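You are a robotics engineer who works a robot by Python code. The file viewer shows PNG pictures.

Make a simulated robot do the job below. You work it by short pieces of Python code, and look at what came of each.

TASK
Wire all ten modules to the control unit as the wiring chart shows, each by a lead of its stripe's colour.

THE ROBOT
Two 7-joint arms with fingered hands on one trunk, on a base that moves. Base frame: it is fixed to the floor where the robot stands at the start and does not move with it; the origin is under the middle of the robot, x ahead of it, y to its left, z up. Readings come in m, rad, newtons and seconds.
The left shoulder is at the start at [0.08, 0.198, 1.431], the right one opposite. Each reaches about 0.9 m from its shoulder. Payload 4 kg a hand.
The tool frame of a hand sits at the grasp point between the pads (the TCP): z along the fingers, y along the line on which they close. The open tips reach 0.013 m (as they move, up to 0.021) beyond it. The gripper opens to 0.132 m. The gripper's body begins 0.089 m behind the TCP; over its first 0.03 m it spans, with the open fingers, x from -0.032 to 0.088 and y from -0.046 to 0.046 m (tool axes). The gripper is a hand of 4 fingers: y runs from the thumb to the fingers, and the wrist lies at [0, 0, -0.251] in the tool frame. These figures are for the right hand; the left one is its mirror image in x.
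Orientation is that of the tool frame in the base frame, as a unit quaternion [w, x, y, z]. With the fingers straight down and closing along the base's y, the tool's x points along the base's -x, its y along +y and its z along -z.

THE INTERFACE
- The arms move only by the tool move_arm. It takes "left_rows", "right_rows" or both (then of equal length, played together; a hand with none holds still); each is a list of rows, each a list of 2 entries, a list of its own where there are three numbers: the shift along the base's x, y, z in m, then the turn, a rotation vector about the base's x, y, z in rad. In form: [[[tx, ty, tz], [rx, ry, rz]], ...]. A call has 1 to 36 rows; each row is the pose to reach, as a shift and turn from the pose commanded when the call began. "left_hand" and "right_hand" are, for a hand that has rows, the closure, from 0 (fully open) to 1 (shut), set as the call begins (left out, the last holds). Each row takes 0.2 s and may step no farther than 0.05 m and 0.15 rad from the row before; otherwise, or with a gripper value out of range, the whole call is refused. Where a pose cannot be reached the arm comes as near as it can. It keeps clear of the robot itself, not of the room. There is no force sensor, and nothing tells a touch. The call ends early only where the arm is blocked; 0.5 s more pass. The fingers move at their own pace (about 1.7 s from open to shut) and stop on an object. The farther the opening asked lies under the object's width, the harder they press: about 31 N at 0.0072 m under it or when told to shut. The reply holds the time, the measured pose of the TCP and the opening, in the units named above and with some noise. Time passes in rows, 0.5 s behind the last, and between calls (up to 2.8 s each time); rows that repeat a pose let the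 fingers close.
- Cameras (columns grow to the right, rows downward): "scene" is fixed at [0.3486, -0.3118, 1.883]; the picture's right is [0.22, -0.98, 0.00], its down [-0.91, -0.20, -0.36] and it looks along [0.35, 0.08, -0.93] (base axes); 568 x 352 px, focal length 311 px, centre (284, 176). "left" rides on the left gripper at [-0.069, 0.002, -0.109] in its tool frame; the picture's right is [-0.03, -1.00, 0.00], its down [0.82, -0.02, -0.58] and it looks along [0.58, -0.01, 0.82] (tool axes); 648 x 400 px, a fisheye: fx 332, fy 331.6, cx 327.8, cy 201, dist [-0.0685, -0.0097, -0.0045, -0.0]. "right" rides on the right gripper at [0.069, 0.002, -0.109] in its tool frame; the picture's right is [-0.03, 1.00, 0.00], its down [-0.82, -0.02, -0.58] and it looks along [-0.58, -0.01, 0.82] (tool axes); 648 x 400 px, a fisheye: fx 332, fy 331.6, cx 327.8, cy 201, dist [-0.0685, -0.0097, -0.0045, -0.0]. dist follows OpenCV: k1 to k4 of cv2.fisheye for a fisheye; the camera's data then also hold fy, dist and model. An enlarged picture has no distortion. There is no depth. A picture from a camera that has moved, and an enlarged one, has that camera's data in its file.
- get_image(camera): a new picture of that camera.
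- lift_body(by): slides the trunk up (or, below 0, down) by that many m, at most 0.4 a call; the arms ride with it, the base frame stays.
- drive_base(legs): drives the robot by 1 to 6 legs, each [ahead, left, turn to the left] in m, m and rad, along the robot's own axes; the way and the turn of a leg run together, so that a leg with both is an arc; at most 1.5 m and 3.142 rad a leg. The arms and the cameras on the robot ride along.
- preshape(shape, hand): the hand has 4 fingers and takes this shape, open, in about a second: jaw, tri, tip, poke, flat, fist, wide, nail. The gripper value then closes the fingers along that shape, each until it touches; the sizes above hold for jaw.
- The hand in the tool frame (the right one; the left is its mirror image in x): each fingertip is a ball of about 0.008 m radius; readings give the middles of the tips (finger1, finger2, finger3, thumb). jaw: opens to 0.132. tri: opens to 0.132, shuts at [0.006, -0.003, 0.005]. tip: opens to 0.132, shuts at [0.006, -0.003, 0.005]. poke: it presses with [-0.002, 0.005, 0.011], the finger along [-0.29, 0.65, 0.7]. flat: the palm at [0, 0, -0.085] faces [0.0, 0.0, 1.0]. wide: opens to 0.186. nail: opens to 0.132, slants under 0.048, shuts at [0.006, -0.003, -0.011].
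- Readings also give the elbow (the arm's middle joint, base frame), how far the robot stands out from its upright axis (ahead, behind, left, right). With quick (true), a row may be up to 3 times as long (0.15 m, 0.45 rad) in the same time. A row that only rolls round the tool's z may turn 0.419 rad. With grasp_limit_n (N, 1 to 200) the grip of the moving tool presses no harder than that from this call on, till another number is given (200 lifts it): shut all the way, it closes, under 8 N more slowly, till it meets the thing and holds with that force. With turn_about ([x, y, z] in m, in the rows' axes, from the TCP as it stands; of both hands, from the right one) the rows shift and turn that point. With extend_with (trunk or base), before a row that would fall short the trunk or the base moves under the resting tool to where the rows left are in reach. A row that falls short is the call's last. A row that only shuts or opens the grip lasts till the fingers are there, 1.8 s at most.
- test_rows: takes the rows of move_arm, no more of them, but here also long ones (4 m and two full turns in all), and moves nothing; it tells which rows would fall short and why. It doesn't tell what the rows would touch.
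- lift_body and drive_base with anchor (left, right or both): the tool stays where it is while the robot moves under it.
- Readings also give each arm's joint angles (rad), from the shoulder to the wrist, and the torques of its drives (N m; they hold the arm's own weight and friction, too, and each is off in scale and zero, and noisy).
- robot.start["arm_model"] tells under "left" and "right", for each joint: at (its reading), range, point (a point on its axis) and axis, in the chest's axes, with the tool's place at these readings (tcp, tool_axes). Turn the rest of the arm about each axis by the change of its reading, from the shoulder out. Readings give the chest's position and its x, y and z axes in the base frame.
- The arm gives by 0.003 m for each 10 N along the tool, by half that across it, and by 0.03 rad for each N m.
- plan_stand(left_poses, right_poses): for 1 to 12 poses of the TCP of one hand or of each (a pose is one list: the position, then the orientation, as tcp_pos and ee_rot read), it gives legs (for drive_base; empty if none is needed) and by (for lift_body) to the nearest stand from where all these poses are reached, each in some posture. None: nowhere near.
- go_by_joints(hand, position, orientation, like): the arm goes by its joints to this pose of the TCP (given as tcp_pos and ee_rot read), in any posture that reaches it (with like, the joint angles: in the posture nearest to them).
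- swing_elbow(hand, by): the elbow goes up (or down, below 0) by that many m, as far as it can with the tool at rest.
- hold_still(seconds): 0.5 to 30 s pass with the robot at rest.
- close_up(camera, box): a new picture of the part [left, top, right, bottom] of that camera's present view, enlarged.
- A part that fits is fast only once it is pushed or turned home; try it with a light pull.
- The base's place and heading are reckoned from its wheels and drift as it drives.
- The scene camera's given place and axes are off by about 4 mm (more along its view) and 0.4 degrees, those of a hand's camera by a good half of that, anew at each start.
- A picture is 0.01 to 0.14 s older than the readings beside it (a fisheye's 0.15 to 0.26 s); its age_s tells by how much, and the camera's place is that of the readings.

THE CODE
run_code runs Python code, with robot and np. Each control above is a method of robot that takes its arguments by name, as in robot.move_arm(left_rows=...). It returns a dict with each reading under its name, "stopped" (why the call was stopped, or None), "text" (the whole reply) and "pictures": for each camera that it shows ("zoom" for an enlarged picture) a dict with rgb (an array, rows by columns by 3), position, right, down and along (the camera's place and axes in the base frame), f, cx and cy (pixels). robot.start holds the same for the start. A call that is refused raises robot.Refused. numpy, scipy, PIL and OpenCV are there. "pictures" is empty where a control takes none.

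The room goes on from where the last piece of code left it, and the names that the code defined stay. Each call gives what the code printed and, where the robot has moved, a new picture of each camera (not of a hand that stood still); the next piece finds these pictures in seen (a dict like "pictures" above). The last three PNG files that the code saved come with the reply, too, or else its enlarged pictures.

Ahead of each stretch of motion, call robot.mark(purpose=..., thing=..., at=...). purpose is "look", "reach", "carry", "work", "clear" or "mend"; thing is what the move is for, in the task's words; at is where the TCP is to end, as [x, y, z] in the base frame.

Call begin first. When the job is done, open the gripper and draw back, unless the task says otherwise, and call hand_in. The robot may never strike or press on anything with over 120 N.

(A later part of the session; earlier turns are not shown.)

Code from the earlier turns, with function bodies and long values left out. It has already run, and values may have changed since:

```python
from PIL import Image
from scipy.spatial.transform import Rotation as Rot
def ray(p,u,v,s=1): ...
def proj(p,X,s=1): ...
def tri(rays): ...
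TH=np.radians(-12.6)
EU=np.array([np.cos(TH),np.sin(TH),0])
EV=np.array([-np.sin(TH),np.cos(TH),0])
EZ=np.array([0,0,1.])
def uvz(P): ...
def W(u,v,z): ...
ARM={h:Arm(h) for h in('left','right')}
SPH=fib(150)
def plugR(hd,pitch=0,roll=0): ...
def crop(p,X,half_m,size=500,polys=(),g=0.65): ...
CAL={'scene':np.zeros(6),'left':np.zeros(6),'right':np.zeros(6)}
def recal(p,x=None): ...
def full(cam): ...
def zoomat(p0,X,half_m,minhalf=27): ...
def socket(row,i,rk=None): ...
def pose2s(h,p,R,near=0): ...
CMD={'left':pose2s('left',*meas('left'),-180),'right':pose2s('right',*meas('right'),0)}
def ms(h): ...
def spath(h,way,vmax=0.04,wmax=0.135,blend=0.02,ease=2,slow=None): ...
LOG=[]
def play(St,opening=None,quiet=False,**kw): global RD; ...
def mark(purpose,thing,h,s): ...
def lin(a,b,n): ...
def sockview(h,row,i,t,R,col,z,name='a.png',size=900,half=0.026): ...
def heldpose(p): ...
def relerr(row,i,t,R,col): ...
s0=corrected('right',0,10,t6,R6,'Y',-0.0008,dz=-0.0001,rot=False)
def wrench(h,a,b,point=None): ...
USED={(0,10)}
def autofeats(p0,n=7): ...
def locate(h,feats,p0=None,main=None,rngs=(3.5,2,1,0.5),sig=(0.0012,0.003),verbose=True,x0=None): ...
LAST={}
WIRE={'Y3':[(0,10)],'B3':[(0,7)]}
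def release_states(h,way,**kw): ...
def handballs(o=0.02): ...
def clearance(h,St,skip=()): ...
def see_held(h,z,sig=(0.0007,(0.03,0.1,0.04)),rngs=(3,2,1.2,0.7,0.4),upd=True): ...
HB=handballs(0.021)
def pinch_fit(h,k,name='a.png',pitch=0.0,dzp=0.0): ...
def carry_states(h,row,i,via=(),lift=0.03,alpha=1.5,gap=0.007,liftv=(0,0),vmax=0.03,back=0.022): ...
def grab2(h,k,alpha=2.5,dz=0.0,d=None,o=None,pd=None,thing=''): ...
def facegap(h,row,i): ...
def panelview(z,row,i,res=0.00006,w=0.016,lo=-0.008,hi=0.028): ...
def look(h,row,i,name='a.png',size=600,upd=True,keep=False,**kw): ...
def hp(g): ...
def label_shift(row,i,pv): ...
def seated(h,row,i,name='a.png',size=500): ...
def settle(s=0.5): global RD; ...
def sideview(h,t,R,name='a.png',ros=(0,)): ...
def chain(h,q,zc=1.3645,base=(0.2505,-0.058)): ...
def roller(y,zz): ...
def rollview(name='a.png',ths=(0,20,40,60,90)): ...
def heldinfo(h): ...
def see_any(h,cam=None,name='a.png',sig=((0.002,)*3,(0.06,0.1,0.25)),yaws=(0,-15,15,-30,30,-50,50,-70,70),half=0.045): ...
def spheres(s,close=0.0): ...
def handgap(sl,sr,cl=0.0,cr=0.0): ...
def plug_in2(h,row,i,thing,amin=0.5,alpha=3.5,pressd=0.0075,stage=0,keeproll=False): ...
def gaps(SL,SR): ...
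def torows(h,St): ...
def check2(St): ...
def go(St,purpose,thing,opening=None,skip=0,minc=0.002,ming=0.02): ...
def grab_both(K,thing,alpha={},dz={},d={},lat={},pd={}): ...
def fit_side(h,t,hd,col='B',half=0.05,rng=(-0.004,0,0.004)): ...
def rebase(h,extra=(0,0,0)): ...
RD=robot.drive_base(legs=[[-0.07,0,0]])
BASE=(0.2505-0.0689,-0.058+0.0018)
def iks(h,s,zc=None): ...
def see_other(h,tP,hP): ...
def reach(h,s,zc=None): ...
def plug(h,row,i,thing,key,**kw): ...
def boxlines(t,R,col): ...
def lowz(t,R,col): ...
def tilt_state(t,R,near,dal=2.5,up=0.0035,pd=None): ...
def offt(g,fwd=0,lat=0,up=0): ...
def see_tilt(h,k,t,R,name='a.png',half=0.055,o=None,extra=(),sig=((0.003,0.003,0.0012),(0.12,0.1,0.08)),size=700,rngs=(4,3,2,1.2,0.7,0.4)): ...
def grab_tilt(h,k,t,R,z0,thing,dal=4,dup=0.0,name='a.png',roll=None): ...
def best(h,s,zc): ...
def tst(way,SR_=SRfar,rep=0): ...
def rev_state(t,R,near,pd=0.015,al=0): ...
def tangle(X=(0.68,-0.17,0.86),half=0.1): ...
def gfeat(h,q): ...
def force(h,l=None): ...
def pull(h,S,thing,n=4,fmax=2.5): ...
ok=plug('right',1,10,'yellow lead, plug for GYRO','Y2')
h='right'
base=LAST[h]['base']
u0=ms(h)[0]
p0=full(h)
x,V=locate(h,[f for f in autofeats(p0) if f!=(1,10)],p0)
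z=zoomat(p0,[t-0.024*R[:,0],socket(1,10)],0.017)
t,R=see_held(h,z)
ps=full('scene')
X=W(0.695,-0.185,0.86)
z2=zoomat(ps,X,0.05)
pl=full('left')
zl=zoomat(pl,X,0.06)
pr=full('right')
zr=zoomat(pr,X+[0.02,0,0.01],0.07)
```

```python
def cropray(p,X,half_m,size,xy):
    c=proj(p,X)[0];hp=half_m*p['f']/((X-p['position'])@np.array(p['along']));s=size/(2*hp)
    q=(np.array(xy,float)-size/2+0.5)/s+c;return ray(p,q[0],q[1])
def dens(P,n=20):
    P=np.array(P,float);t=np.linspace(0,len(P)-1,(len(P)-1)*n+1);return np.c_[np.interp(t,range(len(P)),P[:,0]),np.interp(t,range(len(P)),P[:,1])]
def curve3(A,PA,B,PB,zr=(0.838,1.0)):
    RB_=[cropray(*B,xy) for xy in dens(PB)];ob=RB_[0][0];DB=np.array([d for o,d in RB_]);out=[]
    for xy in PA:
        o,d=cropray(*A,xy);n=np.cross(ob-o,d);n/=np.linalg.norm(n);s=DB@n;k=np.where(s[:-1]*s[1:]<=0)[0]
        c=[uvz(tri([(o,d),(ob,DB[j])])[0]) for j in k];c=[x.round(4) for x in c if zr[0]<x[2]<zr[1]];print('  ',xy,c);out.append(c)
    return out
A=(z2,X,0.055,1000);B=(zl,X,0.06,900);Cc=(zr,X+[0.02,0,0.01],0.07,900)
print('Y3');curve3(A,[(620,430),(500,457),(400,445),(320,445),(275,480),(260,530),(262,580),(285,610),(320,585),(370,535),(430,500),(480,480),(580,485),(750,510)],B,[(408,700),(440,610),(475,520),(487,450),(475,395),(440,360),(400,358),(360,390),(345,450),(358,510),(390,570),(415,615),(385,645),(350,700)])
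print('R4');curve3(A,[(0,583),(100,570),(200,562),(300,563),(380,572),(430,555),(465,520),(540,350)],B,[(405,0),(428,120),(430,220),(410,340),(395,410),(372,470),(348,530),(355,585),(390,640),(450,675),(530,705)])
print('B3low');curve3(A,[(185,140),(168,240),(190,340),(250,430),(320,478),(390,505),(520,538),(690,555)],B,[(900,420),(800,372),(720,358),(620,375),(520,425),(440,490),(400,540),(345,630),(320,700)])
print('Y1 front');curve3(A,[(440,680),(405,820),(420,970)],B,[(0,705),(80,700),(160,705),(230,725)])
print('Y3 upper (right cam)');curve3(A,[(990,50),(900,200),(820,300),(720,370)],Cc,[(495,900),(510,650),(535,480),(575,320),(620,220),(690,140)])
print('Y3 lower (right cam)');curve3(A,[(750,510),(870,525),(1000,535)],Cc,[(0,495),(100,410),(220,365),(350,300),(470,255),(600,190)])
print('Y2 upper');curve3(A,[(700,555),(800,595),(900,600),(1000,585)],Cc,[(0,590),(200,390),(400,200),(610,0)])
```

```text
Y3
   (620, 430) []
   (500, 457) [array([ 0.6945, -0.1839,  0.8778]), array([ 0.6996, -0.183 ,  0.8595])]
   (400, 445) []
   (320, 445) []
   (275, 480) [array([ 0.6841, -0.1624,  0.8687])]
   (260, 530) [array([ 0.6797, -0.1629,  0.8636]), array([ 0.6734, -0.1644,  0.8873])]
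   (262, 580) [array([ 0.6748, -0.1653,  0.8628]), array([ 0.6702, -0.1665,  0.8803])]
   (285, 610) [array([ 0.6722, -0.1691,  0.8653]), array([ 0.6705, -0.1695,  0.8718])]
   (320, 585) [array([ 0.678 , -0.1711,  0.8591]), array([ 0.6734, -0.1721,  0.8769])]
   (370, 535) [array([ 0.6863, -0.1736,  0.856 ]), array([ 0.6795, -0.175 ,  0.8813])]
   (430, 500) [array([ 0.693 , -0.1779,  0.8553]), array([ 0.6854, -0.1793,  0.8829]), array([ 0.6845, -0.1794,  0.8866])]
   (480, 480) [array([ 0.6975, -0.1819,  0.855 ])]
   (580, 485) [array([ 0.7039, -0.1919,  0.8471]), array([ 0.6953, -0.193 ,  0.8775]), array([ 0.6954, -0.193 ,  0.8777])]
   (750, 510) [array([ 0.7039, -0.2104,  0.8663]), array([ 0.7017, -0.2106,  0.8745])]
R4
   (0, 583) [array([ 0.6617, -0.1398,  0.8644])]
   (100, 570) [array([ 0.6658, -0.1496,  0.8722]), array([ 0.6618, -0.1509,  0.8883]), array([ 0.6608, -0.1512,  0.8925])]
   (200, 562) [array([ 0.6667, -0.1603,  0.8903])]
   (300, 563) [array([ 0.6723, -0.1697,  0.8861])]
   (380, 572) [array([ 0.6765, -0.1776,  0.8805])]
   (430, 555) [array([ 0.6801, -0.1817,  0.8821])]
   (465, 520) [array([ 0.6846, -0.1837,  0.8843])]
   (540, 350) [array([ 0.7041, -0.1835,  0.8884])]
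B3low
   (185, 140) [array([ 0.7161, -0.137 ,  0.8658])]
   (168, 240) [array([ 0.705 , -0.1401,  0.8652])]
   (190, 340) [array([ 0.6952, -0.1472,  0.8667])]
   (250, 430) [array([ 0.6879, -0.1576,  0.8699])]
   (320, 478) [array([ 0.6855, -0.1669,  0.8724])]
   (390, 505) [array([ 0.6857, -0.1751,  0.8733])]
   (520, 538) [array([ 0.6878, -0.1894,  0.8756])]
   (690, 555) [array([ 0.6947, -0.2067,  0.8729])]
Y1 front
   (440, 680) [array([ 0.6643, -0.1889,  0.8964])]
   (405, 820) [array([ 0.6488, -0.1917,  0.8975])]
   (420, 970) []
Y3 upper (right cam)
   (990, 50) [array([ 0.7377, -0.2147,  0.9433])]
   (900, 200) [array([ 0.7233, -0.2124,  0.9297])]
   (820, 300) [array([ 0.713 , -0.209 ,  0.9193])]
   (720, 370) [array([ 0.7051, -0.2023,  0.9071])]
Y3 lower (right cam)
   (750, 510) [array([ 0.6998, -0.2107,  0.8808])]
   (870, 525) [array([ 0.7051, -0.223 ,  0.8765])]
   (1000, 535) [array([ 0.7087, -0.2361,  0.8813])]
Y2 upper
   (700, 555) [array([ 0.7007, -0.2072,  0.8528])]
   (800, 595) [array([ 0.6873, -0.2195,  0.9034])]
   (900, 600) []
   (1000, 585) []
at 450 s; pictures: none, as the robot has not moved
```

```python
RT=np.array([0.678,-0.181,0.881,-10,0,62.]);preR=offt(RT,0,0,0.125)
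LT=np.array([0.648,-0.193,0.884,0,0,-22.]);preLT=offt(LT,0,0,0.045);holdL=np.array([0.665,-0.10,0.965,0,0,-30.])
lay=np.array([0.672,-0.04,0.8515,-62,1,0.])
print(preR,preLT,reach('right',RT),reach('right',preR),reach('left',LT),reach('left',holdL))
SR=release_states('right',[(0.72,-0.345,1.05,0,3,15),(0.665,-0.325,0.985,-8,0,50),preR],vmax=0.035)
SL1=spath('left',[CMD['left']+[0.004,0.006,0.012,0,0,0],lay+[-0.004,-0.004,0.012,0,0,0],lay],vmax=0.02)
c0=CMD['left'].copy();CMD['left']=lay.copy()
SL2=spath('left',[lay+[0,0,0.04,3,0,0],(0.64,-0.11,0.935,-25,0,-12),preLT],vmax=0.03);CMD['left']=c0
SLall=np.r_[SL1,SL2,lin(preLT,LT,2),lin(LT,holdL,4)]
SRall=np.r_[SR,np.repeat([preR],max(0,len(SLall)-len(SR)),0),lin(preR,RT,4),lin(RT,offt(RT,-0.03,0,0.1),3)]
print(len(SLall),len(SRall));print(check2({'left':SLall,'right':SRall}));print(gaps(SLall,SRall),handgap(LT,preR),handgap(holdL,RT),clearance('right',SR[4:]),clearance('right',[RT]),clearance('left',SLall))
def lowest(s):
    P=W(*s[:3])+HB[:,:3]@plugR(TH+np.radians(s[3]),np.radians(s[4]),np.radians(s[5])).T;return (P[:,2]-HB[:,3]).min()
print(lowest(RT),lowest(LT))
for x in iks('right',RT)[::4]: print(round(x[0],2),np.round(x[1],2))
```

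```text
[  0.6588  -0.2897   0.9397 -10.       0.      62.    ] [  0.648   -0.1761   0.9257   0.       0.     -22.    ] (np.float64(0.14), 16) None (np.float64(0.09), 11) (np.float64(0.15), 12)
23 30
right hand would fall short: row 13, 14, 15, 16, 17, 18, 19, 20, 21, 22, 23, 24, 25, 26, 27, 28, 29, 30 (row 13: joint 5, 6 at its end (1 is at the shoulder); short by 0.004 m and 0.017 rad; another posture of the arm reaches the last pose; with extend_with the robot looks for a place from which the rows are in reach)
left fingertips at the last pose, as now bent (base frame): [[0.59, -0.245, 0.971], [0.625, -0.253, 0.971], [0.63, -0.233, 0.959], [0.594, -0.226, 0.96]]
right fingertips at the last pose, as now bent (base frame): [[0.529, -0.376, 0.938], [0.562, -0.389, 0.939], [0.557, -0.4, 0.916], [0.524, -0.386, 0.917]]
0.0408 (0.0408, (np.int64(28), np.int64(16))) (0.0626, (np.int64(24), np.int64(18))) (0.0459, (1, 10), 0, 8) (0.1173, (0, 8), 0, 0) (0.0822, (0, 5), 5, 4)
0.8486101500438707 0.8684199353844393
0.11 [ 0.39  0.31 -0.35  1.58  1.83 -2.18 -0.93]
0.32 [ 0.39  0.21 -0.14  1.48  1.84 -2.18 -0.93]
0.53 [ 0.39  0.1   0.07  1.36  1.83 -2.17 -0.94]
0.71 [ 0.39  0.01  0.29  1.22  1.81 -2.16 -0.98]
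0.74 [ 0.39 -0.08  0.5   1.06  1.79 -2.13 -1.03]
0.78 [ 0.39 -0.16  0.71  0.88  1.76 -2.09 -1.1 ]
0.62 [ 0.39 -0.23  0.92  0.66  1.72 -2.03 -1.19]
0.35 [ 0.39 -0.26  1.13  0.39  1.68 -1.96 -1.31]
at 450 s; pictures: scene
```

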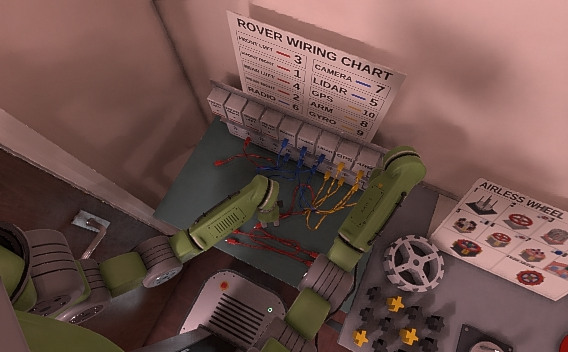

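```python
for hd in (-10,-20,-30,-40,-50):
    for ro in (45,55,62):
        s=np.array([0.678,-0.181,0.881,hd,0,ro]);o=[]
        for q in (s,offt(s,0,0,0.06),offt(s,0,0,0.125)):
            sol=[x for x in iks('right',q) if x[1][5]>0]
            o.append('  -  ' if not sol else '%.2f %s'%(max(sol,key=lambda x:x[0])[0],np.round(max(sol,key=lambda x:x[0])[1],1)))
        print(hd,ro,*o)
```

```text
-10 45   -     -   0.07 [ 0.5 -0.1  0.7  1.3  2.8  2.8  0.4]
-10 55 0.07 [ 0.4 -0.3  1.3  0.3 -2.8  1.9  0.6]   -   0.00 [0.6 0.1 0.2 1.5 2.9 2.9 0.3]
-10 62 0.14 [ 0.4 -0.3  1.2  0.2 -2.7  1.9  0.5]   -     -  
-20 45 0.04 [ 0.3 -0.6  1.6  0.4 -2.8  1.6  1. ]   -   0.01 [ 0.5  0.2 -0.2  2.1  2.8  2.7  0.6]
-20 55 0.19 [ 0.4 -0.5  1.4  0.4 -2.7  1.7  0.8] 0.06 [ 0.5 -0.6  1.6  0.4 -2.8  1.9  0.7]   -  
-20 62 0.28 [ 0.4 -0.5  1.3  0.3 -2.6  1.7  0.7] 0.13 [ 0.5 -0.5  1.4  0.3 -2.7  1.9  0.6]   -  
-30 45 0.11 [ 0.2 -0.8  1.6  0.6 -2.8  1.5  1.2]   -     -  
-30 55 0.27 [ 0.3 -0.7  1.3  0.7 -2.6  1.5  1. ] 0.15 [ 0.5 -0.8  1.4  0.8 -2.7  1.8  0.9]   -  
-30 62 0.38 [ 0.4 -0.6  1.2  0.7 -2.5  1.6  0.9] 0.24 [ 0.6 -0.7  1.3  0.7 -2.6  1.8  0.8] 0.08 [ 0.7 -0.8  1.6  0.6 -2.8  2.   0.6]
-40 45 0.12 [ 0.2 -0.9  1.4  0.8 -2.7  1.3  1.5] 0.04 [ 0.3 -1.   1.6  1.  -2.8  1.5  1.4]   -  
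-40 55 0.33 [ 0.3 -0.8  1.2  0.9 -2.5  1.3  1.3] 0.21 [ 0.5 -0.9  1.2  1.2 -2.7  1.6  1.2] 0.09 [ 0.7 -1.1  1.4  1.1 -2.8  1.8  1. ]
-40 62 0.45 [ 0.3 -0.7  1.   1.  -2.4  1.4  1.2] 0.32 [ 0.5 -0.8  1.1  1.1 -2.5  1.6  1. ] 0.18 [ 0.8 -1.   1.3  1.1 -2.7  1.9  0.8]
-50 45 0.11 [ 0.1 -1.   1.4  0.9 -2.7  1.1  1.7] 0.02 [ 0.2 -1.1  1.4  1.2 -2.8  1.3  1.6]   -  
-50 55 0.32 [ 0.2 -0.8  1.   1.2 -2.5  1.1  1.6] 0.23 [ 0.4 -0.9  0.9  1.5 -2.6  1.4  1.5] 0.13 [ 0.6 -1.   0.9  1.7 -2.7  1.7  1.3]
-50 62 0.47 [ 0.3 -0.7  0.7  1.4 -2.4  1.1  1.5] 0.38 [ 0.5 -0.8  0.7  1.6 -2.5  1.4  1.3] 0.25 [ 0.7 -0.9  0.8  1.6 -2.6  1.7  1.1]
at 450 s; pictures: none, as the robot has not moved
```

```python
def fkr(h,q):
    p,Rt,P,A=ARM[h].fk(np.array(q),True);o=np.array([BASE[0]+0.004,BASE[1],RD['chest position'][2]]);return p+o,Rt,P+o
print(fkr('right',RD['right_joint angles'])[0],uvz(np.array(RD['right_tcp_pos'])))
F0=np.array([0.64,-0.39,1.06,-5,0,25.]);F1=np.array([0.64,-0.33,1.02,-10,0,62.])
s0=max([x for x in iks('right',F0) if x[1][5]>0],key=lambda x:x[0]);s1=max([x for x in iks('right',F1) if x[1][5]<0],key=lambda x:x[0]);print(s0[0],s0[1].round(2),s1[0],s1[1].round(2))
for a in np.linspace(0,1,9):
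    p,Rt,P=fkr('right',s0[1]*(1-a)+s1[1]*a);print(round(a,2),p.round(2),'wrist',P[5].round(2),'elbow',P[3].round(2))
Image.fromarray(full('scene')['rgb']).resize((1136,704)).save('a.png')
```

```text
[ 0.8025 -0.3451  0.9982] [ 0.805  -0.348   0.9949]
Traceback (most recent call last):
  File "code211", line 5, in <module>
    s0=max([x for x in iks('right',F0) if x[1][5]>0],key=lambda x:x[0]);s1=max([x for x in iks('right',F1) if x[1][5]<0],key=lambda x:x[0]);print(s0[0],s0[1].round(2),s1[0],s1[1].round(2))
ValueError: max() iterable argument is empty
at 450 s; pictures: none, as the robot has not moved
```

```python
def bsol(h,s,sg):
    sol=[x for x in iks(h,np.array(s,float)) if x[1][5]*sg>0];return max(sol,key=lambda x:x[0]) if sol else None
for s in [(0.64,-0.39,1.06,-5,0,25),(0.70,-0.37,1.05,0,3,0),(0.72,-0.38,1.05,0,15,0),(0.70,-0.37,1.05,0,15,10),(0.70,-0.39,1.05,0,30,0),(0.64,-0.33,1.02,-10,0,62),(0.66,-0.29,0.94,-10,0,62),(0.66,-0.33,1.0,-20,0,65),(0.68,-0.33,1.0,-20,0,75),(0.66,-0.33,0.97,-10,0,62),(0.678,-0.181,0.881,-10,0,62),(0.66,-0.40,0.96,-10,0,62),(0.64,-0.36,0.93,-20,0,62)]:
    print(s,*['%+d: '%sg+('-' if bsol('right',s,sg) is None else '%.2f %s'%(bsol('right',s,sg)[0],bsol('right',s,sg)[1].round(1))) for sg in (1,-1)])
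```

```text
(0.64, -0.39, 1.06, -5, 0, 25) +1: - -1: -
(0.7, -0.37, 1.05, 0, 3, 0) +1: 0.13 [ 0.3 -0.2  1.4  0.8  2.   2.7  0.1] -1: 0.13 [ 0.3 -0.2  1.4  0.8  1.2 -2.7 -0.7]
(0.72, -0.38, 1.05, 0, 15, 0) +1: 0.37 [ 0.3 -0.2  1.2  1.2  2.3  2.5  0.3] -1: 0.37 [ 0.3 -0.2  1.2  1.2  1.1 -2.5 -0.9]
(0.7, -0.37, 1.05, 0, 15, 10) +1: 0.32 [ 0.4 -0.3  1.3  1.1  2.4  2.5  0.2] -1: 0.32 [ 0.4 -0.3  1.3  1.1  1.3 -2.5 -0.9]
(0.7, -0.39, 1.05, 0, 30, 0) +1: 0.42 [ 0.4 -0.1  0.5  2.   2.4  2.4  0.3] -1: 0.63 [ 0.4 -0.4  1.   1.6  1.  -2.2 -1.2]
(0.64, -0.33, 1.02, -10, 0, 62) +1: 0.00 [ 0.7 -0.2  1.4  0.3  2.9  2.8 -0. ] -1: 0.10 [ 0.7 -0.2  1.6  0.1  2.1 -2.7 -0.8]
(0.66, -0.29, 0.94, -10, 0, 62) +1: - -1: 0.41 [ 0.6 -0.2  1.1  0.5  1.9 -2.5 -1. ]
(0.66, -0.33, 1.0, -20, 0, 65) +1: - -1: 0.32 [ 0.8 -0.3  1.2  0.6  2.1 -2.5 -0.7]
(0.68, -0.33, 1.0, -20, 0, 75) +1: - -1: 0.36 [ 0.8 -0.1  1.1  0.4  2.2 -2.5 -0.9]
(0.66, -0.33, 0.97, -10, 0, 62) +1: - -1: 0.23 [ 0.7 -0.1  1.2  0.3  2.  -2.6 -0.9]
(0.678, -0.181, 0.881, -10, 0, 62) +1: 0.14 [ 0.4 -0.3  1.2  0.2 -2.7  1.9  0.5] -1: 0.78 [ 0.4 -0.2  0.7  0.9  1.8 -2.1 -1.1]
(0.66, -0.4, 0.96, -10, 0, 62) +1: 0.02 [ 0.8  0.2  0.8  0.4  2.8  2.8 -0.2] -1: 0.15 [ 0.8  0.2  0.9  0.2  2.1 -2.7 -0.9]
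(0.64, -0.36, 0.93, -20, 0, 62) +1: - -1: 0.40 [ 0.8 -0.2  1.1  0.4  1.9 -2.4 -1. ]
at 450 s; pictures: none, as the robot has not moved
```

```python
BR=np.array([EU,EV,EZ]).T
def q2s(h,q,near=0):
    p,Rt,P=fkr(h,q);return pose2s(h,W(*p),BR@Rt,near)
def balls(s): return uvz_many(W(*s[:3])+HB[:,:3]@plugR(TH+np.radians(s[3]),np.radians(s[4]),np.radians(s[5])).T)
def uvz_many(P): return np.array([uvz(x) for x in P])
print(q2s('right',RD['right_joint angles']),CMD['right'])
def jpath(h,qa,qm,qb,n=200):
    t=np.linspace(0,1,n)[:,None];qc=2*qm-0.5*(qa+qb);return (1-t)**2*qa+2*t*(1-t)*qc+t**2*qb
def resample(h,Q,vmax=0.042,wmax=0.14):
    F=[fkr(h,q) for q in Q];c=np.r_[0,np.cumsum([max(np.linalg.norm(b[0]-a[0])/vmax,Rot.from_matrix(a[1].T@b[1]).magnitude()/wmax) for a,b in zip(F,F[1:])])]
    m=int(np.ceil(c[-1]));tt=np.interp(np.linspace(0,c[-1],m+1),c,np.arange(len(Q)));return np.array([np.interp(tt,np.arange(len(Q)),Q[:,j]) for j in range(7)]).T
sa=np.array([0.745,-0.375,1.055,0,12,0.]);sb=np.array([0.655,-0.33,0.975,-10,0,62.])
qa=bsol('right',sa,1)[1];qb=bsol('right',sb,-1)[1];print(qa.round(2),qb.round(2))
cands=[]
for q1 in (0.45,0.6,0.75):
  for q234 in ((-0.6,1.2,1.2),(-0.6,1.1,1.0),(-0.5,0.9,1.4),(-0.65,1.4,1.1)):
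    for q5 in (1.0,1.4,1.8,2.2):
      for q7 in (-1.2,-0.6,0,0.6):
        qm=np.r_[q1,q234,q5,0,q7];Q=resample('right',jpath('right',qa,qm,qb,40));T=np.array([fkr('right',q)[0] for q in Q])
        cands.append((len(Q),T[:,0].max().round(3),T[:,1].min().round(2),T[:,2].min().round(2),T[:,2].max().round(2),Q[:,1].min().round(2),qm))
ok_=[c for c in cands if c[1]<0.80 and c[3]>0.95];ok_.sort(key=lambda c:c[0])
for c in ok_[:12]: print(c)
```

```text
[ 0.821  -0.3448  0.9959  1.0987  8.8567 -0.2792] [ 0.8218 -0.3475  0.9941  0.8567  8.9874  0.0083]
[ 0.29 -0.1   1.24  1.    2.21  2.51  0.31] [ 0.73 -0.11  1.24  0.33  2.06 -2.64 -0.87]
(40, np.float64(0.797), np.float64(-0.55), np.float64(0.97), np.float64(1.06), np.float64(-0.6), array([ 0.45, -0.6 ,  1.1 ,  1.  ,  2.2 ,  0.  ,  0.  ]))
(40, np.float64(0.793), np.float64(-0.56), np.float64(0.98), np.float64(1.19), np.float64(-0.5), array([ 0.45, -0.5 ,  0.9 ,  1.4 ,  2.2 ,  0.  , -0.6 ]))
(40, np.float64(0.793), np.float64(-0.56), np.float64(0.98), np.float64(1.19), np.float64(-0.5), array([ 0.45, -0.5 ,  0.9 ,  1.4 ,  2.2 ,  0.  ,  0.  ]))
(40, np.float64(0.778), np.float64(-0.63), np.float64(0.98), np.float64(1.22), np.float64(-0.6), array([ 0.6, -0.6,  1.2,  1.2,  2.2,  0. ,  0. ]))
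(40, np.float64(0.772), np.float64(-0.62), np.float64(0.98), np.float64(1.19), np.float64(-0.5), array([ 0.6, -0.5,  0.9,  1.4,  2.2,  0. ,  0. ]))
(40, np.float64(0.781), np.float64(-0.63), np.float64(0.98), np.float64(1.27), np.float64(-0.65), array([ 0.6 , -0.65,  1.4 ,  1.1 ,  2.2 ,  0.  ,  0.  ]))
(41, np.float64(0.797), np.float64(-0.59), np.float64(0.98), np.float64(1.06), np.float64(-0.6), array([ 0.45, -0.6 ,  1.1 ,  1.  ,  1.8 ,  0.  , -0.6 ]))
(41, np.float64(0.797), np.float64(-0.59), np.float64(0.98), np.float64(1.06), np.float64(-0.6), array([ 0.45, -0.6 ,  1.1 ,  1.  ,  1.8 ,  0.  ,  0.  ]))
(41, np.float64(0.797), np.float64(-0.55), np.float64(0.97), np.float64(1.06), np.float64(-0.6), array([ 0.45, -0.6 ,  1.1 ,  1.  ,  2.2 ,  0.  , -0.6 ]))
(41, np.float64(0.797), np.float64(-0.55), np.float64(0.97), np.float64(1.06), np.float64(-0.6), array([ 0.45, -0.6 ,  1.1 ,  1.  ,  2.2 ,  0.  ,  0.6 ]))
(41, np.float64(0.793), np.float64(-0.56), np.float64(0.98), np.float64(1.19), np.float64(-0.5), array([ 0.45, -0.5 ,  0.9 ,  1.4 ,  2.2 ,  0.  ,  0.6 ]))
(41, np.float64(0.778), np.float64(-0.63), np.float64(0.98), np.float64(1.22), np.float64(-0.6), array([ 0.6, -0.6,  1.2,  1.2,  2.2,  0. , -0.6]))
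at 450 s; pictures: none, as the robot has not moved
```

```python
def side_state(P,appr,lean,camright=True,twist=0):
    """fingers point to heading appr, leaning 'lean' deg from the vertical; closing line in that vertical plane"""
    R=plugR(np.radians(appr-90),0,np.radians(lean)) if not camright else plugR(np.radians(appr+90),0,np.radians(-lean))
    R=R@Rot.from_rotvec([0,0,np.radians(twist)]).as_matrix();e=Rot.from_matrix(R).as_euler('ZYX',degrees=True);return np.r_[P,e[0],-e[1],e[2]]
P0=[0.678,-0.182,0.881];B0=list(BASE);print(B0)
for db in (0,-0.08):
  BASE[0]=B0[0]+db
  for ap in (-15,0,10,20,30):
    for le in (50,60):
        s=side_state(P0,ap,le);o=[bsol('right',q,1) for q in (s,offt(s,0,0,0.05))]
        print(db,ap,le,*['  -  ' if x is None else '%.2f %s'%(x[0],x[1].round(1)) for x in o])
BASE[0]=B0[0]
```

```text
[0.18159999999999998, -0.0562]
Traceback (most recent call last):
  File "code214", line 7, in <module>
    BASE[0]=B0[0]+db
    ~~~~^^^
TypeError: 'tuple' object does not support item assignment
at 450 s; pictures: none, as the robot has not moved
```

```python
for db in (0,-0.08):
  BASE=(B0[0]+db,B0[1])
  for ap in (-15,0,10,20,30):
    for le in (50,60):
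        s=side_state(P0,ap,le);o=[bsol('right',q,1) for q in (s,offt(s,0,0,0.05))]
        print(db,ap,le,*['  -  ' if x is None else '%.2f %s'%(x[0],x[1].round(1)) for x in o])
BASE=tuple(B0)
```

```text
0 -15 50 0.67 [-0.4 -0.4  0.3  1.8  2.2  1.2  0.5] 0.56 [-0.6 -0.5  0.3  2.   2.1  1.4  0.5]
0 -15 60 0.66 [-0.5 -0.5  0.3  1.8  2.   1.   0.9] 0.60 [-0.7 -0.5  0.2  2.   1.9  1.2  0.8]
0 0 50 0.23 [-0.2 -0.3 -0.1  2.1  2.6  1.   0.1] 0.29 [-0.3 -0.5 -0.   2.2  2.6  1.1  0.1]
0 0 60 0.38 [-0.3 -0.7  0.6  1.6  2.5  0.6  0.5] 0.44 [-0.3 -0.7  0.3  2.   2.4  0.7  0.5]
0 10 50   -     -  
0 10 60 0.04 [-0.1 -1.1  1.3  1.  -2.8  0.2 -0.5]   -  
0 20 50 0.08 [ 0.1 -1.1  1.4  1.  -2.7  0.7 -0.9] 0.02 [ 0.1 -1.1  1.2  1.4 -2.8  0.9 -1. ]
0 20 60 0.33 [ 0.1 -0.8  0.8  1.4 -2.5  0.7 -1.1] 0.30 [ 0.2 -0.8  0.6  1.7 -2.6  0.8 -1.2]
0 30 50 0.21 [ 0.2 -0.9  1.3  1.  -2.6  0.9 -1.3] 0.12 [ 0.3 -1.   1.2  1.3 -2.7  1.1 -1.4]
0 30 60 0.43 [ 0.2 -0.7  0.8  1.4 -2.4  1.  -1.5] 0.37 [ 0.4 -0.8  0.7  1.6 -2.5  1.1 -1.6]
-0.08 -15 50 0.59 [-0.3 -0.5  0.9  1.2  2.3  1.   0.6] 0.65 [-0.4 -0.3  0.3  1.8  2.2  1.3  0.4]
-0.08 -15 60 0.78 [-0.4 -0.3  0.4  1.5  2.1  0.9  0.8] 0.74 [-0.5 -0.4  0.3  1.7  2.   1.1  0.7]
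-0.08 0 50 0.17 [-0.2  0.  -0.2  2.   2.7  1.  -0. ] 0.22 [-0.2 -0.2 -0.1  2.1  2.6  1.1 -0.1]
-0.08 0 60 0.35 [-0.2 -0.8  1.2  0.9  2.5  0.4  0.5] 0.29 [-0.2 -0.9  1.   1.3  2.6  0.5  0.4]
-0.08 10 50   -     -  
-0.08 10 60 0.17 [-0.1 -0.8  1.4  0.6 -2.7  0.3 -0.6] 0.09 [-0.  -1.1  1.4  0.9 -2.8  0.3 -0.6]
-0.08 20 50 0.11 [ 0.  -0.8  1.6  0.5 -2.7  0.6 -0.9] 0.07 [ 0.1 -1.   1.6  0.8 -2.8  0.8 -0.9]
-0.08 20 60 0.42 [ 0.1 -0.7  1.2  0.8 -2.4  0.6 -1.2] 0.31 [ 0.1 -0.8  1.1  1.2 -2.5  0.7 -1.2]
-0.08 30 50 0.21 [ 0.1 -0.6  1.4  0.5 -2.6  0.9 -1.3] 0.16 [ 0.2 -0.8  1.4  0.8 -2.7  1.  -1.3]
-0.08 30 60 0.51 [ 0.2 -0.6  1.1  0.8 -2.3  0.8 -1.5] 0.42 [ 0.3 -0.7  1.1  1.  -2.4  1.  -1.5]
at 450 s; pictures: none, as the robot has not moved
```

```python
RT=side_state([0.678,-0.182,0.881],-6,60);print(RT);preR=offt(RT,0,0,0.05)
WR=np.array([0.705,-0.365,1.045,12,8,0.]);holdL=np.array([0.675,-0.125,0.975,0,0,-25.]);LT[5]=-15;preLT=offt(LT,0,0,0.045)
SR=release_states('right',[WR],vmax=0.03)
SL1=spath('left',[CMD['left']+[0.004,0.006,0.012,0,0,0],lay+[-0.004,-0.004,0.012,0,0,0],lay],vmax=0.02)
c0=dict(CMD);CMD['left']=lay.copy();CMD['right']=WR.copy()
SL2=np.r_[[lay],spath('left',[lay+[0,0,0.04,3,0,0],(0.64,-0.11,0.935,-25,0,-8),preLT],vmax=0.03)]
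SR2=spath('right',[(0.645,-0.28,0.99,50,0,-22),offt(RT,0,0,0.075),preR],vmax=0.035);CMD.update(c0)
SLall=np.r_[SL1,SL2,lin(preLT,LT,2),lin(LT,holdL,4)]
SRall=np.r_[SR,np.repeat([WR],len(SLall)-len(SR),0),SR2,lin(preR,RT,3)]
print(check2({'left':SLall,'right':SRall}).split('\n')[0],gaps(SLall,SRall),lowest(RT))
if 'every row' in check2({'left':SLall,'right':SRall}):
    ok=go({'left':SL1,'right':SR},'mend','red lead: lay its plug aside',{'right':0.0235},skip=4)
    if ok: ok=go({'left':SL2},'reach','slack loop of the ARM cord',{'left':0.024})
    if ok:
        settle();ps=full('scene');pl=full('left');X=W(0.66,-0.19,0.885)
        zl=zoomat(pl,X,0.06);a=np.linspace(0,2*np.pi,24)
        polys=[(W(*offt(LT,xx,s*0.0204,0)[:3])+0.008*np.c_[np.cos(a),np.sin(a),0*a],(255,255,255),False) for xx in (0,-0.036) for s in (1,-1)]
        Image.fromarray(crop(zl,X,0.06,900,polys)).save('a.png')
```

```text
[  0.678  -0.182   0.881  84.     -0.    -60.   ]
every row is in reach 0.0216 0.8496417388117076
left t=452.3 [ 0.673  -0.041   0.8507] [-62.    0.9  -0.4] err mm [ 1.  -1.  -0.8] deg [-0.  -0.1 -0.4] w=6.7 q [-0.38 -0.08  0.77  1.01  2.44  2.09  0.17]
right t=452.3 [ 0.7032 -0.3641  1.0464] [11.7  8.  -0.2] err mm [-1.8  0.9  1.4] deg [-0.3  0.  -0.2] w=22.5 q [ 0.3  -0.25  1.36  1.    2.12  2.63  0.  ]
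left t=455.7 [ 0.6483 -0.1827  0.9278] [  0.2  -0.5 -15. ] err mm [ 0.3 -1.3  0.4] deg [ 0.2 -0.5  0. ] w=24.0 q [-0.61  0.08  0.61  1.24  2.58  2.22  1.46]
at 456 s; pictures: scene, right, left, a.png
```

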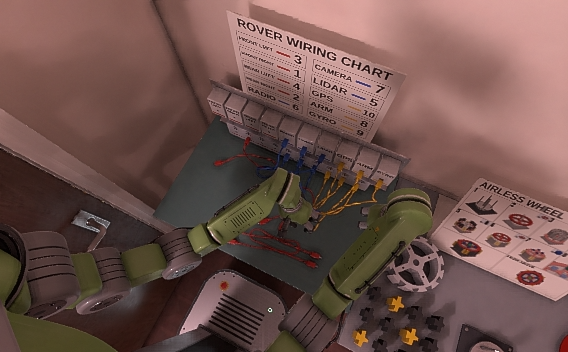

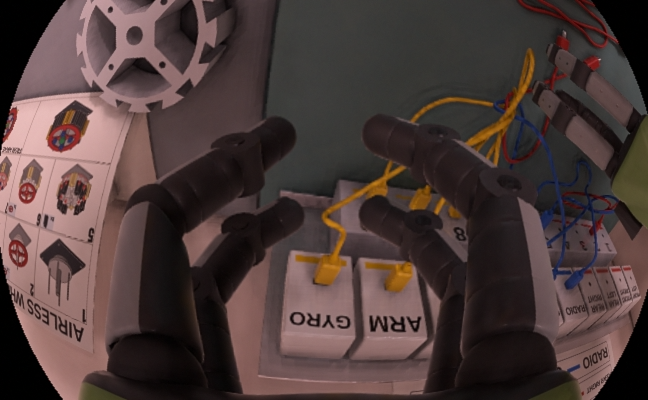

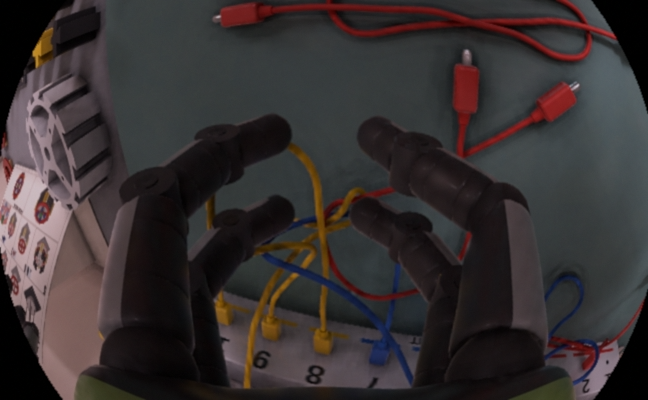

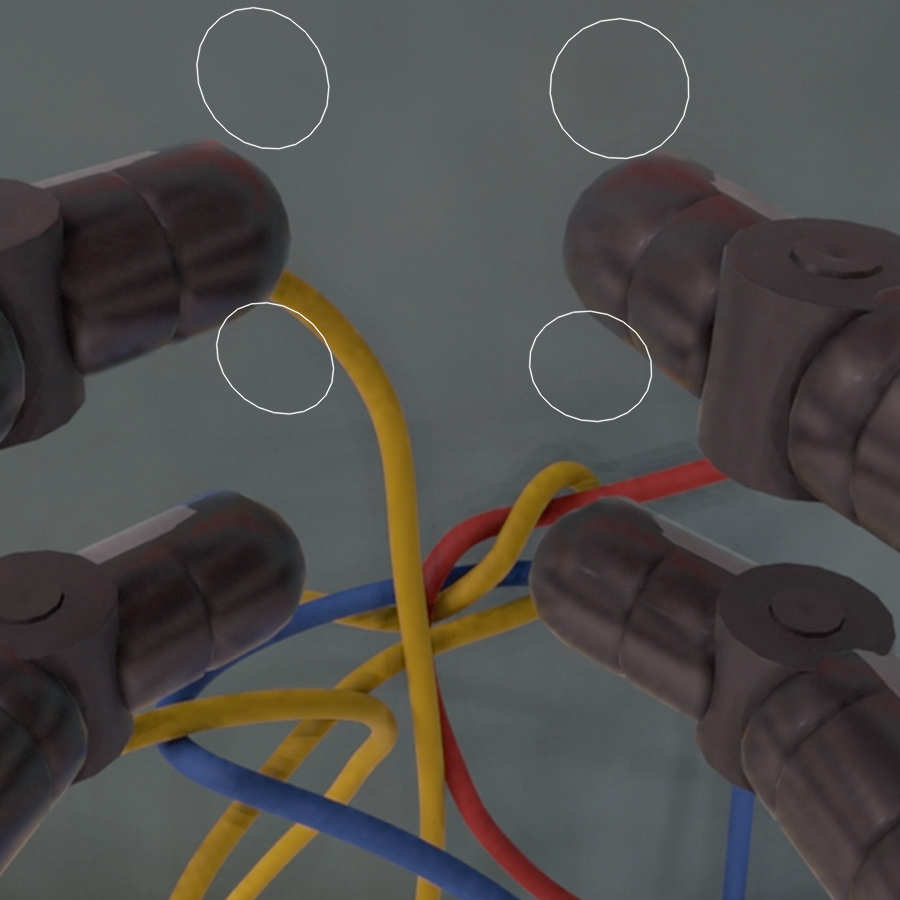

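```python
B=(zl,X,0.06,900);A=(z2,W(0.695,-0.185,0.86),0.055,1000)
print('Y1');curve3(A,[(620,210),(545,360),(500,490),(440,680),(405,820),(420,970)],B,[(280,280),(330,325),(375,385),(398,450),(405,550),(415,650),(428,760),(432,880)])
print('R4');curve3(A,[(0,583),(100,570),(200,562),(300,563),(380,572),(430,555),(465,520),(540,350),(570,240),(587,150)],B,[(710,470),(640,487),(560,510),(500,520),(460,538),(437,570),(432,610),(440,680),(450,760),(480,825),(560,890)])
print('Y3 low');curve3(A,[(262,580),(285,610),(320,585),(370,535),(430,500),(480,480),(580,485)],B,[(590,480),(565,470),(535,490),(510,540),(490,575),(450,605),(400,622),(350,615),(305,600)])
print('B3');curve3(A,[(390,505),(520,538),(690,555),(770,535),(640,470),(520,395)],B,[(530,572),(460,578),(380,597),(300,620),(200,690),(170,735),(200,770),(300,810),(420,855),(500,895)])
print('Y2');curve3(A,[(690,270),(620,350),(595,420),(620,495),(700,555)],B,[(130,735),(220,712),(320,702),(370,708),(383,735),(350,780),(290,840),(240,895)])
print('Y3 up');curve3(A,[(820,300),(720,370),(620,430),(500,457),(400,445)],B,[(535,610),(460,630),(400,652),(350,690),(290,750),(230,820),(185,890)])
pr=full('right');Xr=W(0.68,-0.19,0.89);zr=zoomat(pr,Xr,0.06);Image.fromarray(crop(zr,Xr,0.06,900,[(W(*offt(LT,xx,s*0.0204,0)[:3])+0.008*SPH,(255,255,255),True) for xx in (0,-0.036) for s in (1,-1)])).save('a.png')
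```

```text
Y1
   (620, 210) [array([ 0.7174, -0.1857,  0.9042])]
   (545, 360) [array([ 0.6977, -0.1854,  0.9081])]
   (500, 490) [array([ 0.6826, -0.1869,  0.9084])]
   (440, 680) [array([ 0.6615, -0.1894,  0.9076])]
   (405, 820) [array([ 0.6472, -0.1921,  0.9045])]
   (420, 970) [array([ 0.6334, -0.1999,  0.9048])]
R4
   (0, 583) []
   (100, 570) []
   (200, 562) [array([ 0.6755, -0.1578,  0.8557]), array([ 0.6489, -0.1654,  0.9605])]
   (300, 563) [array([ 0.6797, -0.168 ,  0.8576]), array([ 0.6568, -0.1734,  0.946 ])]
   (380, 572) [array([ 0.6813, -0.1765,  0.8625]), array([ 0.6646, -0.18  ,  0.9261])]
   (430, 555) [array([ 0.687 , -0.1804,  0.8562]), array([ 0.6716, -0.1833,  0.9142])]
   (465, 520) [array([ 0.6958, -0.1817,  0.8433]), array([ 0.6783, -0.1848,  0.9079])]
   (540, 350) [array([ 0.7004, -0.1842,  0.9013])]
   (570, 240) [array([ 0.7147, -0.1819,  0.8956])]
   (587, 150) [array([ 0.7265, -0.1793,  0.8897])]
Y3 low
   (262, 580) []
   (285, 610) []
   (320, 585) []
   (370, 535) []
   (430, 500) []
   (480, 480) []
   (580, 485) [array([ 0.6968, -0.1927,  0.8726])]
B3
   (390, 505) [array([ 0.6656, -0.1792,  0.9483])]
   (520, 538) [array([ 0.6877, -0.1893,  0.8761]), array([ 0.6695, -0.1922,  0.9428])]
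   (690, 555) [array([ 0.6913, -0.2069,  0.8852]), array([ 0.6784, -0.2081,  0.9317])]
   (770, 535) [array([ 0.6987, -0.2136,  0.8796]), array([ 0.6865, -0.2144,  0.9225])]
   (640, 470) [array([ 0.7063, -0.1974,  0.8544]), array([ 0.6852, -0.1999,  0.9286])]
   (520, 395) [array([ 0.687 , -0.1854,  0.9297])]
Y2
   (690, 270) []
   (620, 350) []
   (595, 420) []
   (620, 495) [array([ 0.6877, -0.1983,  0.908 ])]
   (700, 555) [array([ 0.6827, -0.2086,  0.918 ])]
Y3 up
   (820, 300) []
   (720, 370) [array([ 0.7203, -0.2009,  0.8554])]
   (620, 430) [array([ 0.705 , -0.194 ,  0.8706])]
   (500, 457) [array([ 0.6952, -0.1837,  0.8754])]
   (400, 445) []
at 456 s; pictures: a.png
```

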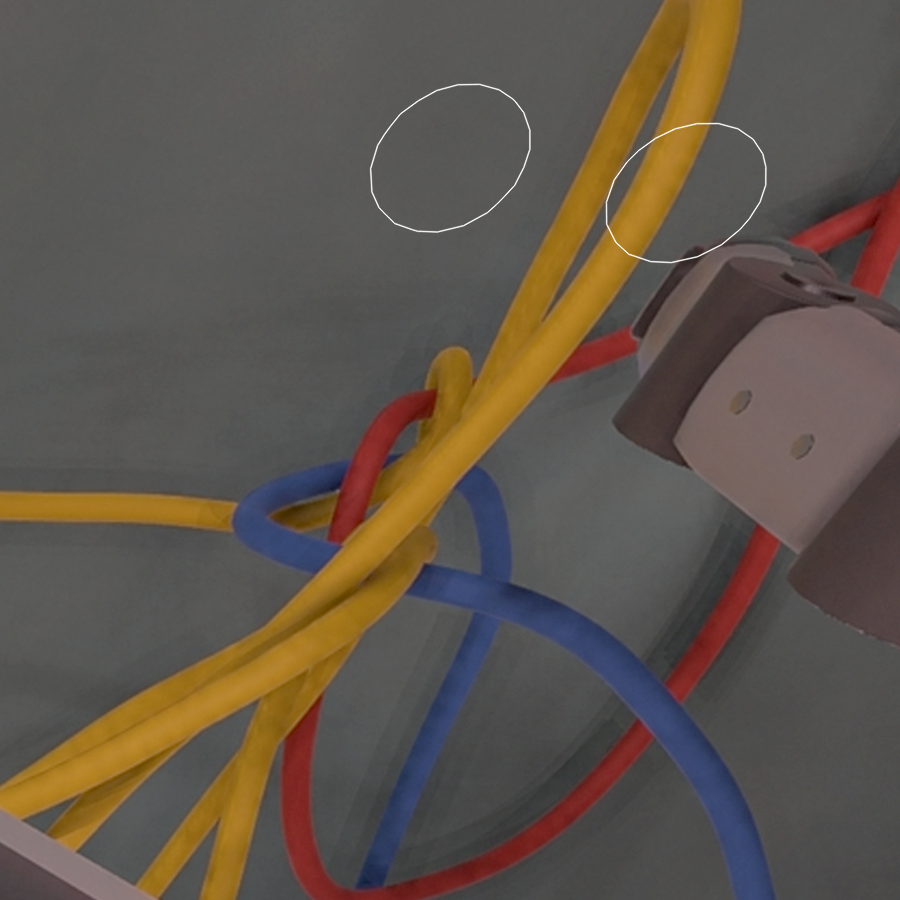

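```python
Cc=(zr,Xr,0.06,900)
print('Y1');curve3(B,[(330,325),(375,385),(398,450),(405,550),(415,650)],Cc,[(690,0),(680,10),(600,170),(530,310),(470,410),(400,510),(330,640),(270,740)])
print('R4');curve3(Cc,[(630,345),(560,365),(430,402),(395,418),(368,460),(345,525),(300,740),(297,820)],B,[(710,470),(640,487),(560,510),(500,520),(460,538),(437,570),(432,610),(440,680),(450,760),(480,825),(560,890)])
print('Y3 low');curve3(B,[(590,480),(565,470),(535,490),(510,540),(490,575),(450,605),(400,622),(350,615)],Cc,[(432,400),(440,365),(457,355),(458,400),(440,440),(380,490),(300,520),(230,515),(0,503)])
print('B3');curve3(B,[(530,572),(460,578),(380,597),(300,620),(200,690),(170,735),(200,770),(300,810),(420,855)],Cc,[(370,885),(420,760),(480,630),(497,560),(480,485),(400,462),(330,475),(265,495),(243,520),(280,548),(340,562),(440,580),(560,620),(660,700),(730,810)])
print('Y2 wrap',uvz(tri([cropray(*B,(378,715)),cropray(*Cc,(425,540))])[0]))
print('apex',tri([cropray(*B,(568,468)),cropray(*Cc,(452,355))]),uvz(tri([cropray(*B,(568,468)),cropray(*Cc,(452,355))])[0]))
```

```text
Y1
   (330, 325) [array([ 0.6369, -0.2019,  0.8984])]
   (375, 385) [array([ 0.646 , -0.1975,  0.8947])]
   (398, 450) [array([ 0.6557, -0.1948,  0.8933])]
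   (405, 550) [array([ 0.6713, -0.1936,  0.8935])]
   (415, 650) [array([ 0.69  , -0.1923,  0.8917])]
R4
   (630, 345) [array([ 0.6659, -0.1673,  0.8795])]
   (560, 365) [array([ 0.6705, -0.1728,  0.8771]), array([ 0.6691, -0.1776,  0.8831]), array([ 0.6675, -0.1827,  0.8895])]
   (430, 402) [array([ 0.6778, -0.188 ,  0.8784])]
   (395, 418) [array([ 0.6811, -0.1903,  0.8769])]
   (368, 460) [array([ 0.6862, -0.1925,  0.8799])]
   (345, 525) [array([ 0.6945, -0.1917,  0.8824])]
   (300, 740) [array([ 0.7241, -0.1826,  0.8887])]
   (297, 820) [array([ 0.7386, -0.1719,  0.8851])]
Y3 low
   (590, 480) [array([ 0.6791, -0.174 ,  0.8573]), array([ 0.6773, -0.1738,  0.8599])]
   (565, 470) []
   (535, 490) [array([ 0.6765, -0.181 ,  0.8666]), array([ 0.6748, -0.1807,  0.8689])]
   (510, 540) [array([ 0.6791, -0.1825,  0.8764])]
   (490, 575) [array([ 0.6838, -0.1846,  0.8793]), array([ 0.7086, -0.1906,  0.8476])]
   (450, 605) [array([ 0.6883, -0.1896,  0.8824]), array([ 0.7006, -0.1931,  0.8674])]
   (400, 622) [array([ 0.6894, -0.1959,  0.887 ]), array([ 0.6966, -0.1982,  0.8786])]
   (350, 615) [array([ 0.6805, -0.1999,  0.898 ]), array([ 0.6972, -0.2062,  0.8788])]
B3
   (530, 572) [array([ 0.6884, -0.18  ,  0.8711]), array([ 0.7041, -0.1833,  0.8502])]
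   (460, 578) []
   (380, 597) []
   (300, 620) [array([ 0.6788, -0.2052,  0.903 ]), array([ 0.6904, -0.2103,  0.8896])]
   (200, 690) [array([ 0.6738, -0.2098,  0.9248]), array([ 0.6899, -0.218 ,  0.9084])]
   (170, 735) [array([ 0.6757, -0.211 ,  0.9311]), array([ 0.6859, -0.2163,  0.9214])]
   (200, 770) [array([ 0.68  , -0.2075,  0.9314]), array([ 0.6836, -0.2092,  0.928 ])]
   (300, 810) [array([ 0.6913, -0.1979,  0.9243]), array([ 0.6847, -0.1959,  0.9297])]
   (420, 855) [array([ 0.7078, -0.1852,  0.9129]), array([ 0.6898, -0.1815,  0.9278])]
Y2 wrap [ 0.6892 -0.1945  0.9042]
apex (array([ 0.6205, -0.32  ,  0.8615]), [0.0004, 0.0004]) [ 0.6754 -0.1769  0.8615]
at 456 s; pictures: none, as the robot has not moved
```

```python
LT=np.array([0.650,-0.194,0.8835,0,0,-12.])
S=spath('left',[offt(LT,0,0,0.015),LT],vmax=0.014,ease=0,blend=0.004)
ok=go({'left':S},'reach','slack loop of the ARM cord');print(force('left'))
play({'left':[LT]*3},{'left':0.0},quiet=True)
pl=full('left');X=W(0.66,-0.19,0.885);zl=zoomat(pl,X,0.05);Image.fromarray(crop(zl,X,0.05,700,[])).save('a.png')
```

```text
left t=457.4 [ 0.652  -0.1951  0.8833] [  0.   -0.1 -11.9] err mm [ 2.  -1.1 -0.2] deg [ 0.  -0.1  0.1] w=24.0 q [-0.65  0.16  0.49  1.15  2.61  2.06  1.56]
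[ 0.3 -0.  -0.5]
at 460 s; pictures: scene, left, a.png
```

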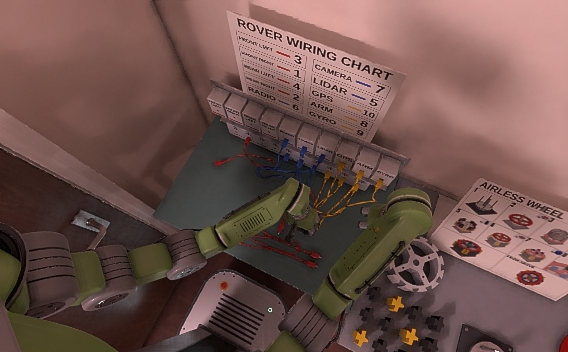

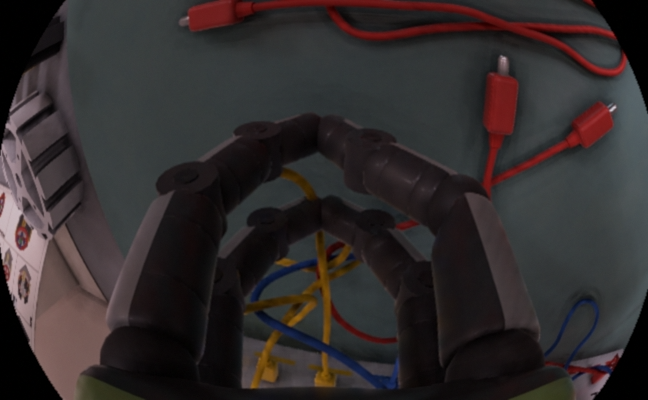

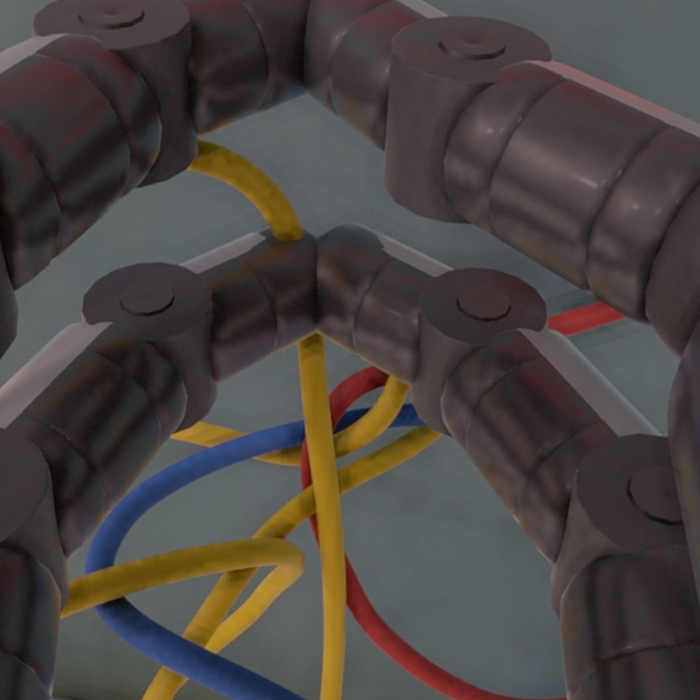

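```python
pr=full('right');Xr=W(0.665,-0.2,0.885);zr=zoomat(pr,Xr,0.055);Image.fromarray(crop(zr,Xr,0.055,900,[])).save('a.png')
ps=full('scene');z2=zoomat(ps,Xr,0.055);Image.fromarray(crop(z2,Xr,0.055,900,[])).save('b.png');print(ms('left'),[uvz(np.array(x)).round(4) for x in RD['left_fingertips']])
```

```text
[  0.652   -0.1951   0.8835   0.0144   0.0537 -12.0121] [array([-0.0184,  0.0017,  0.0064]), array([0.016 , 0.0089, 0.0063]), array([0.019 , 0.0004, 0.0064]), array([-0.017 , -0.007 ,  0.0052])]
at 463 s; pictures: a.png, b.png
```

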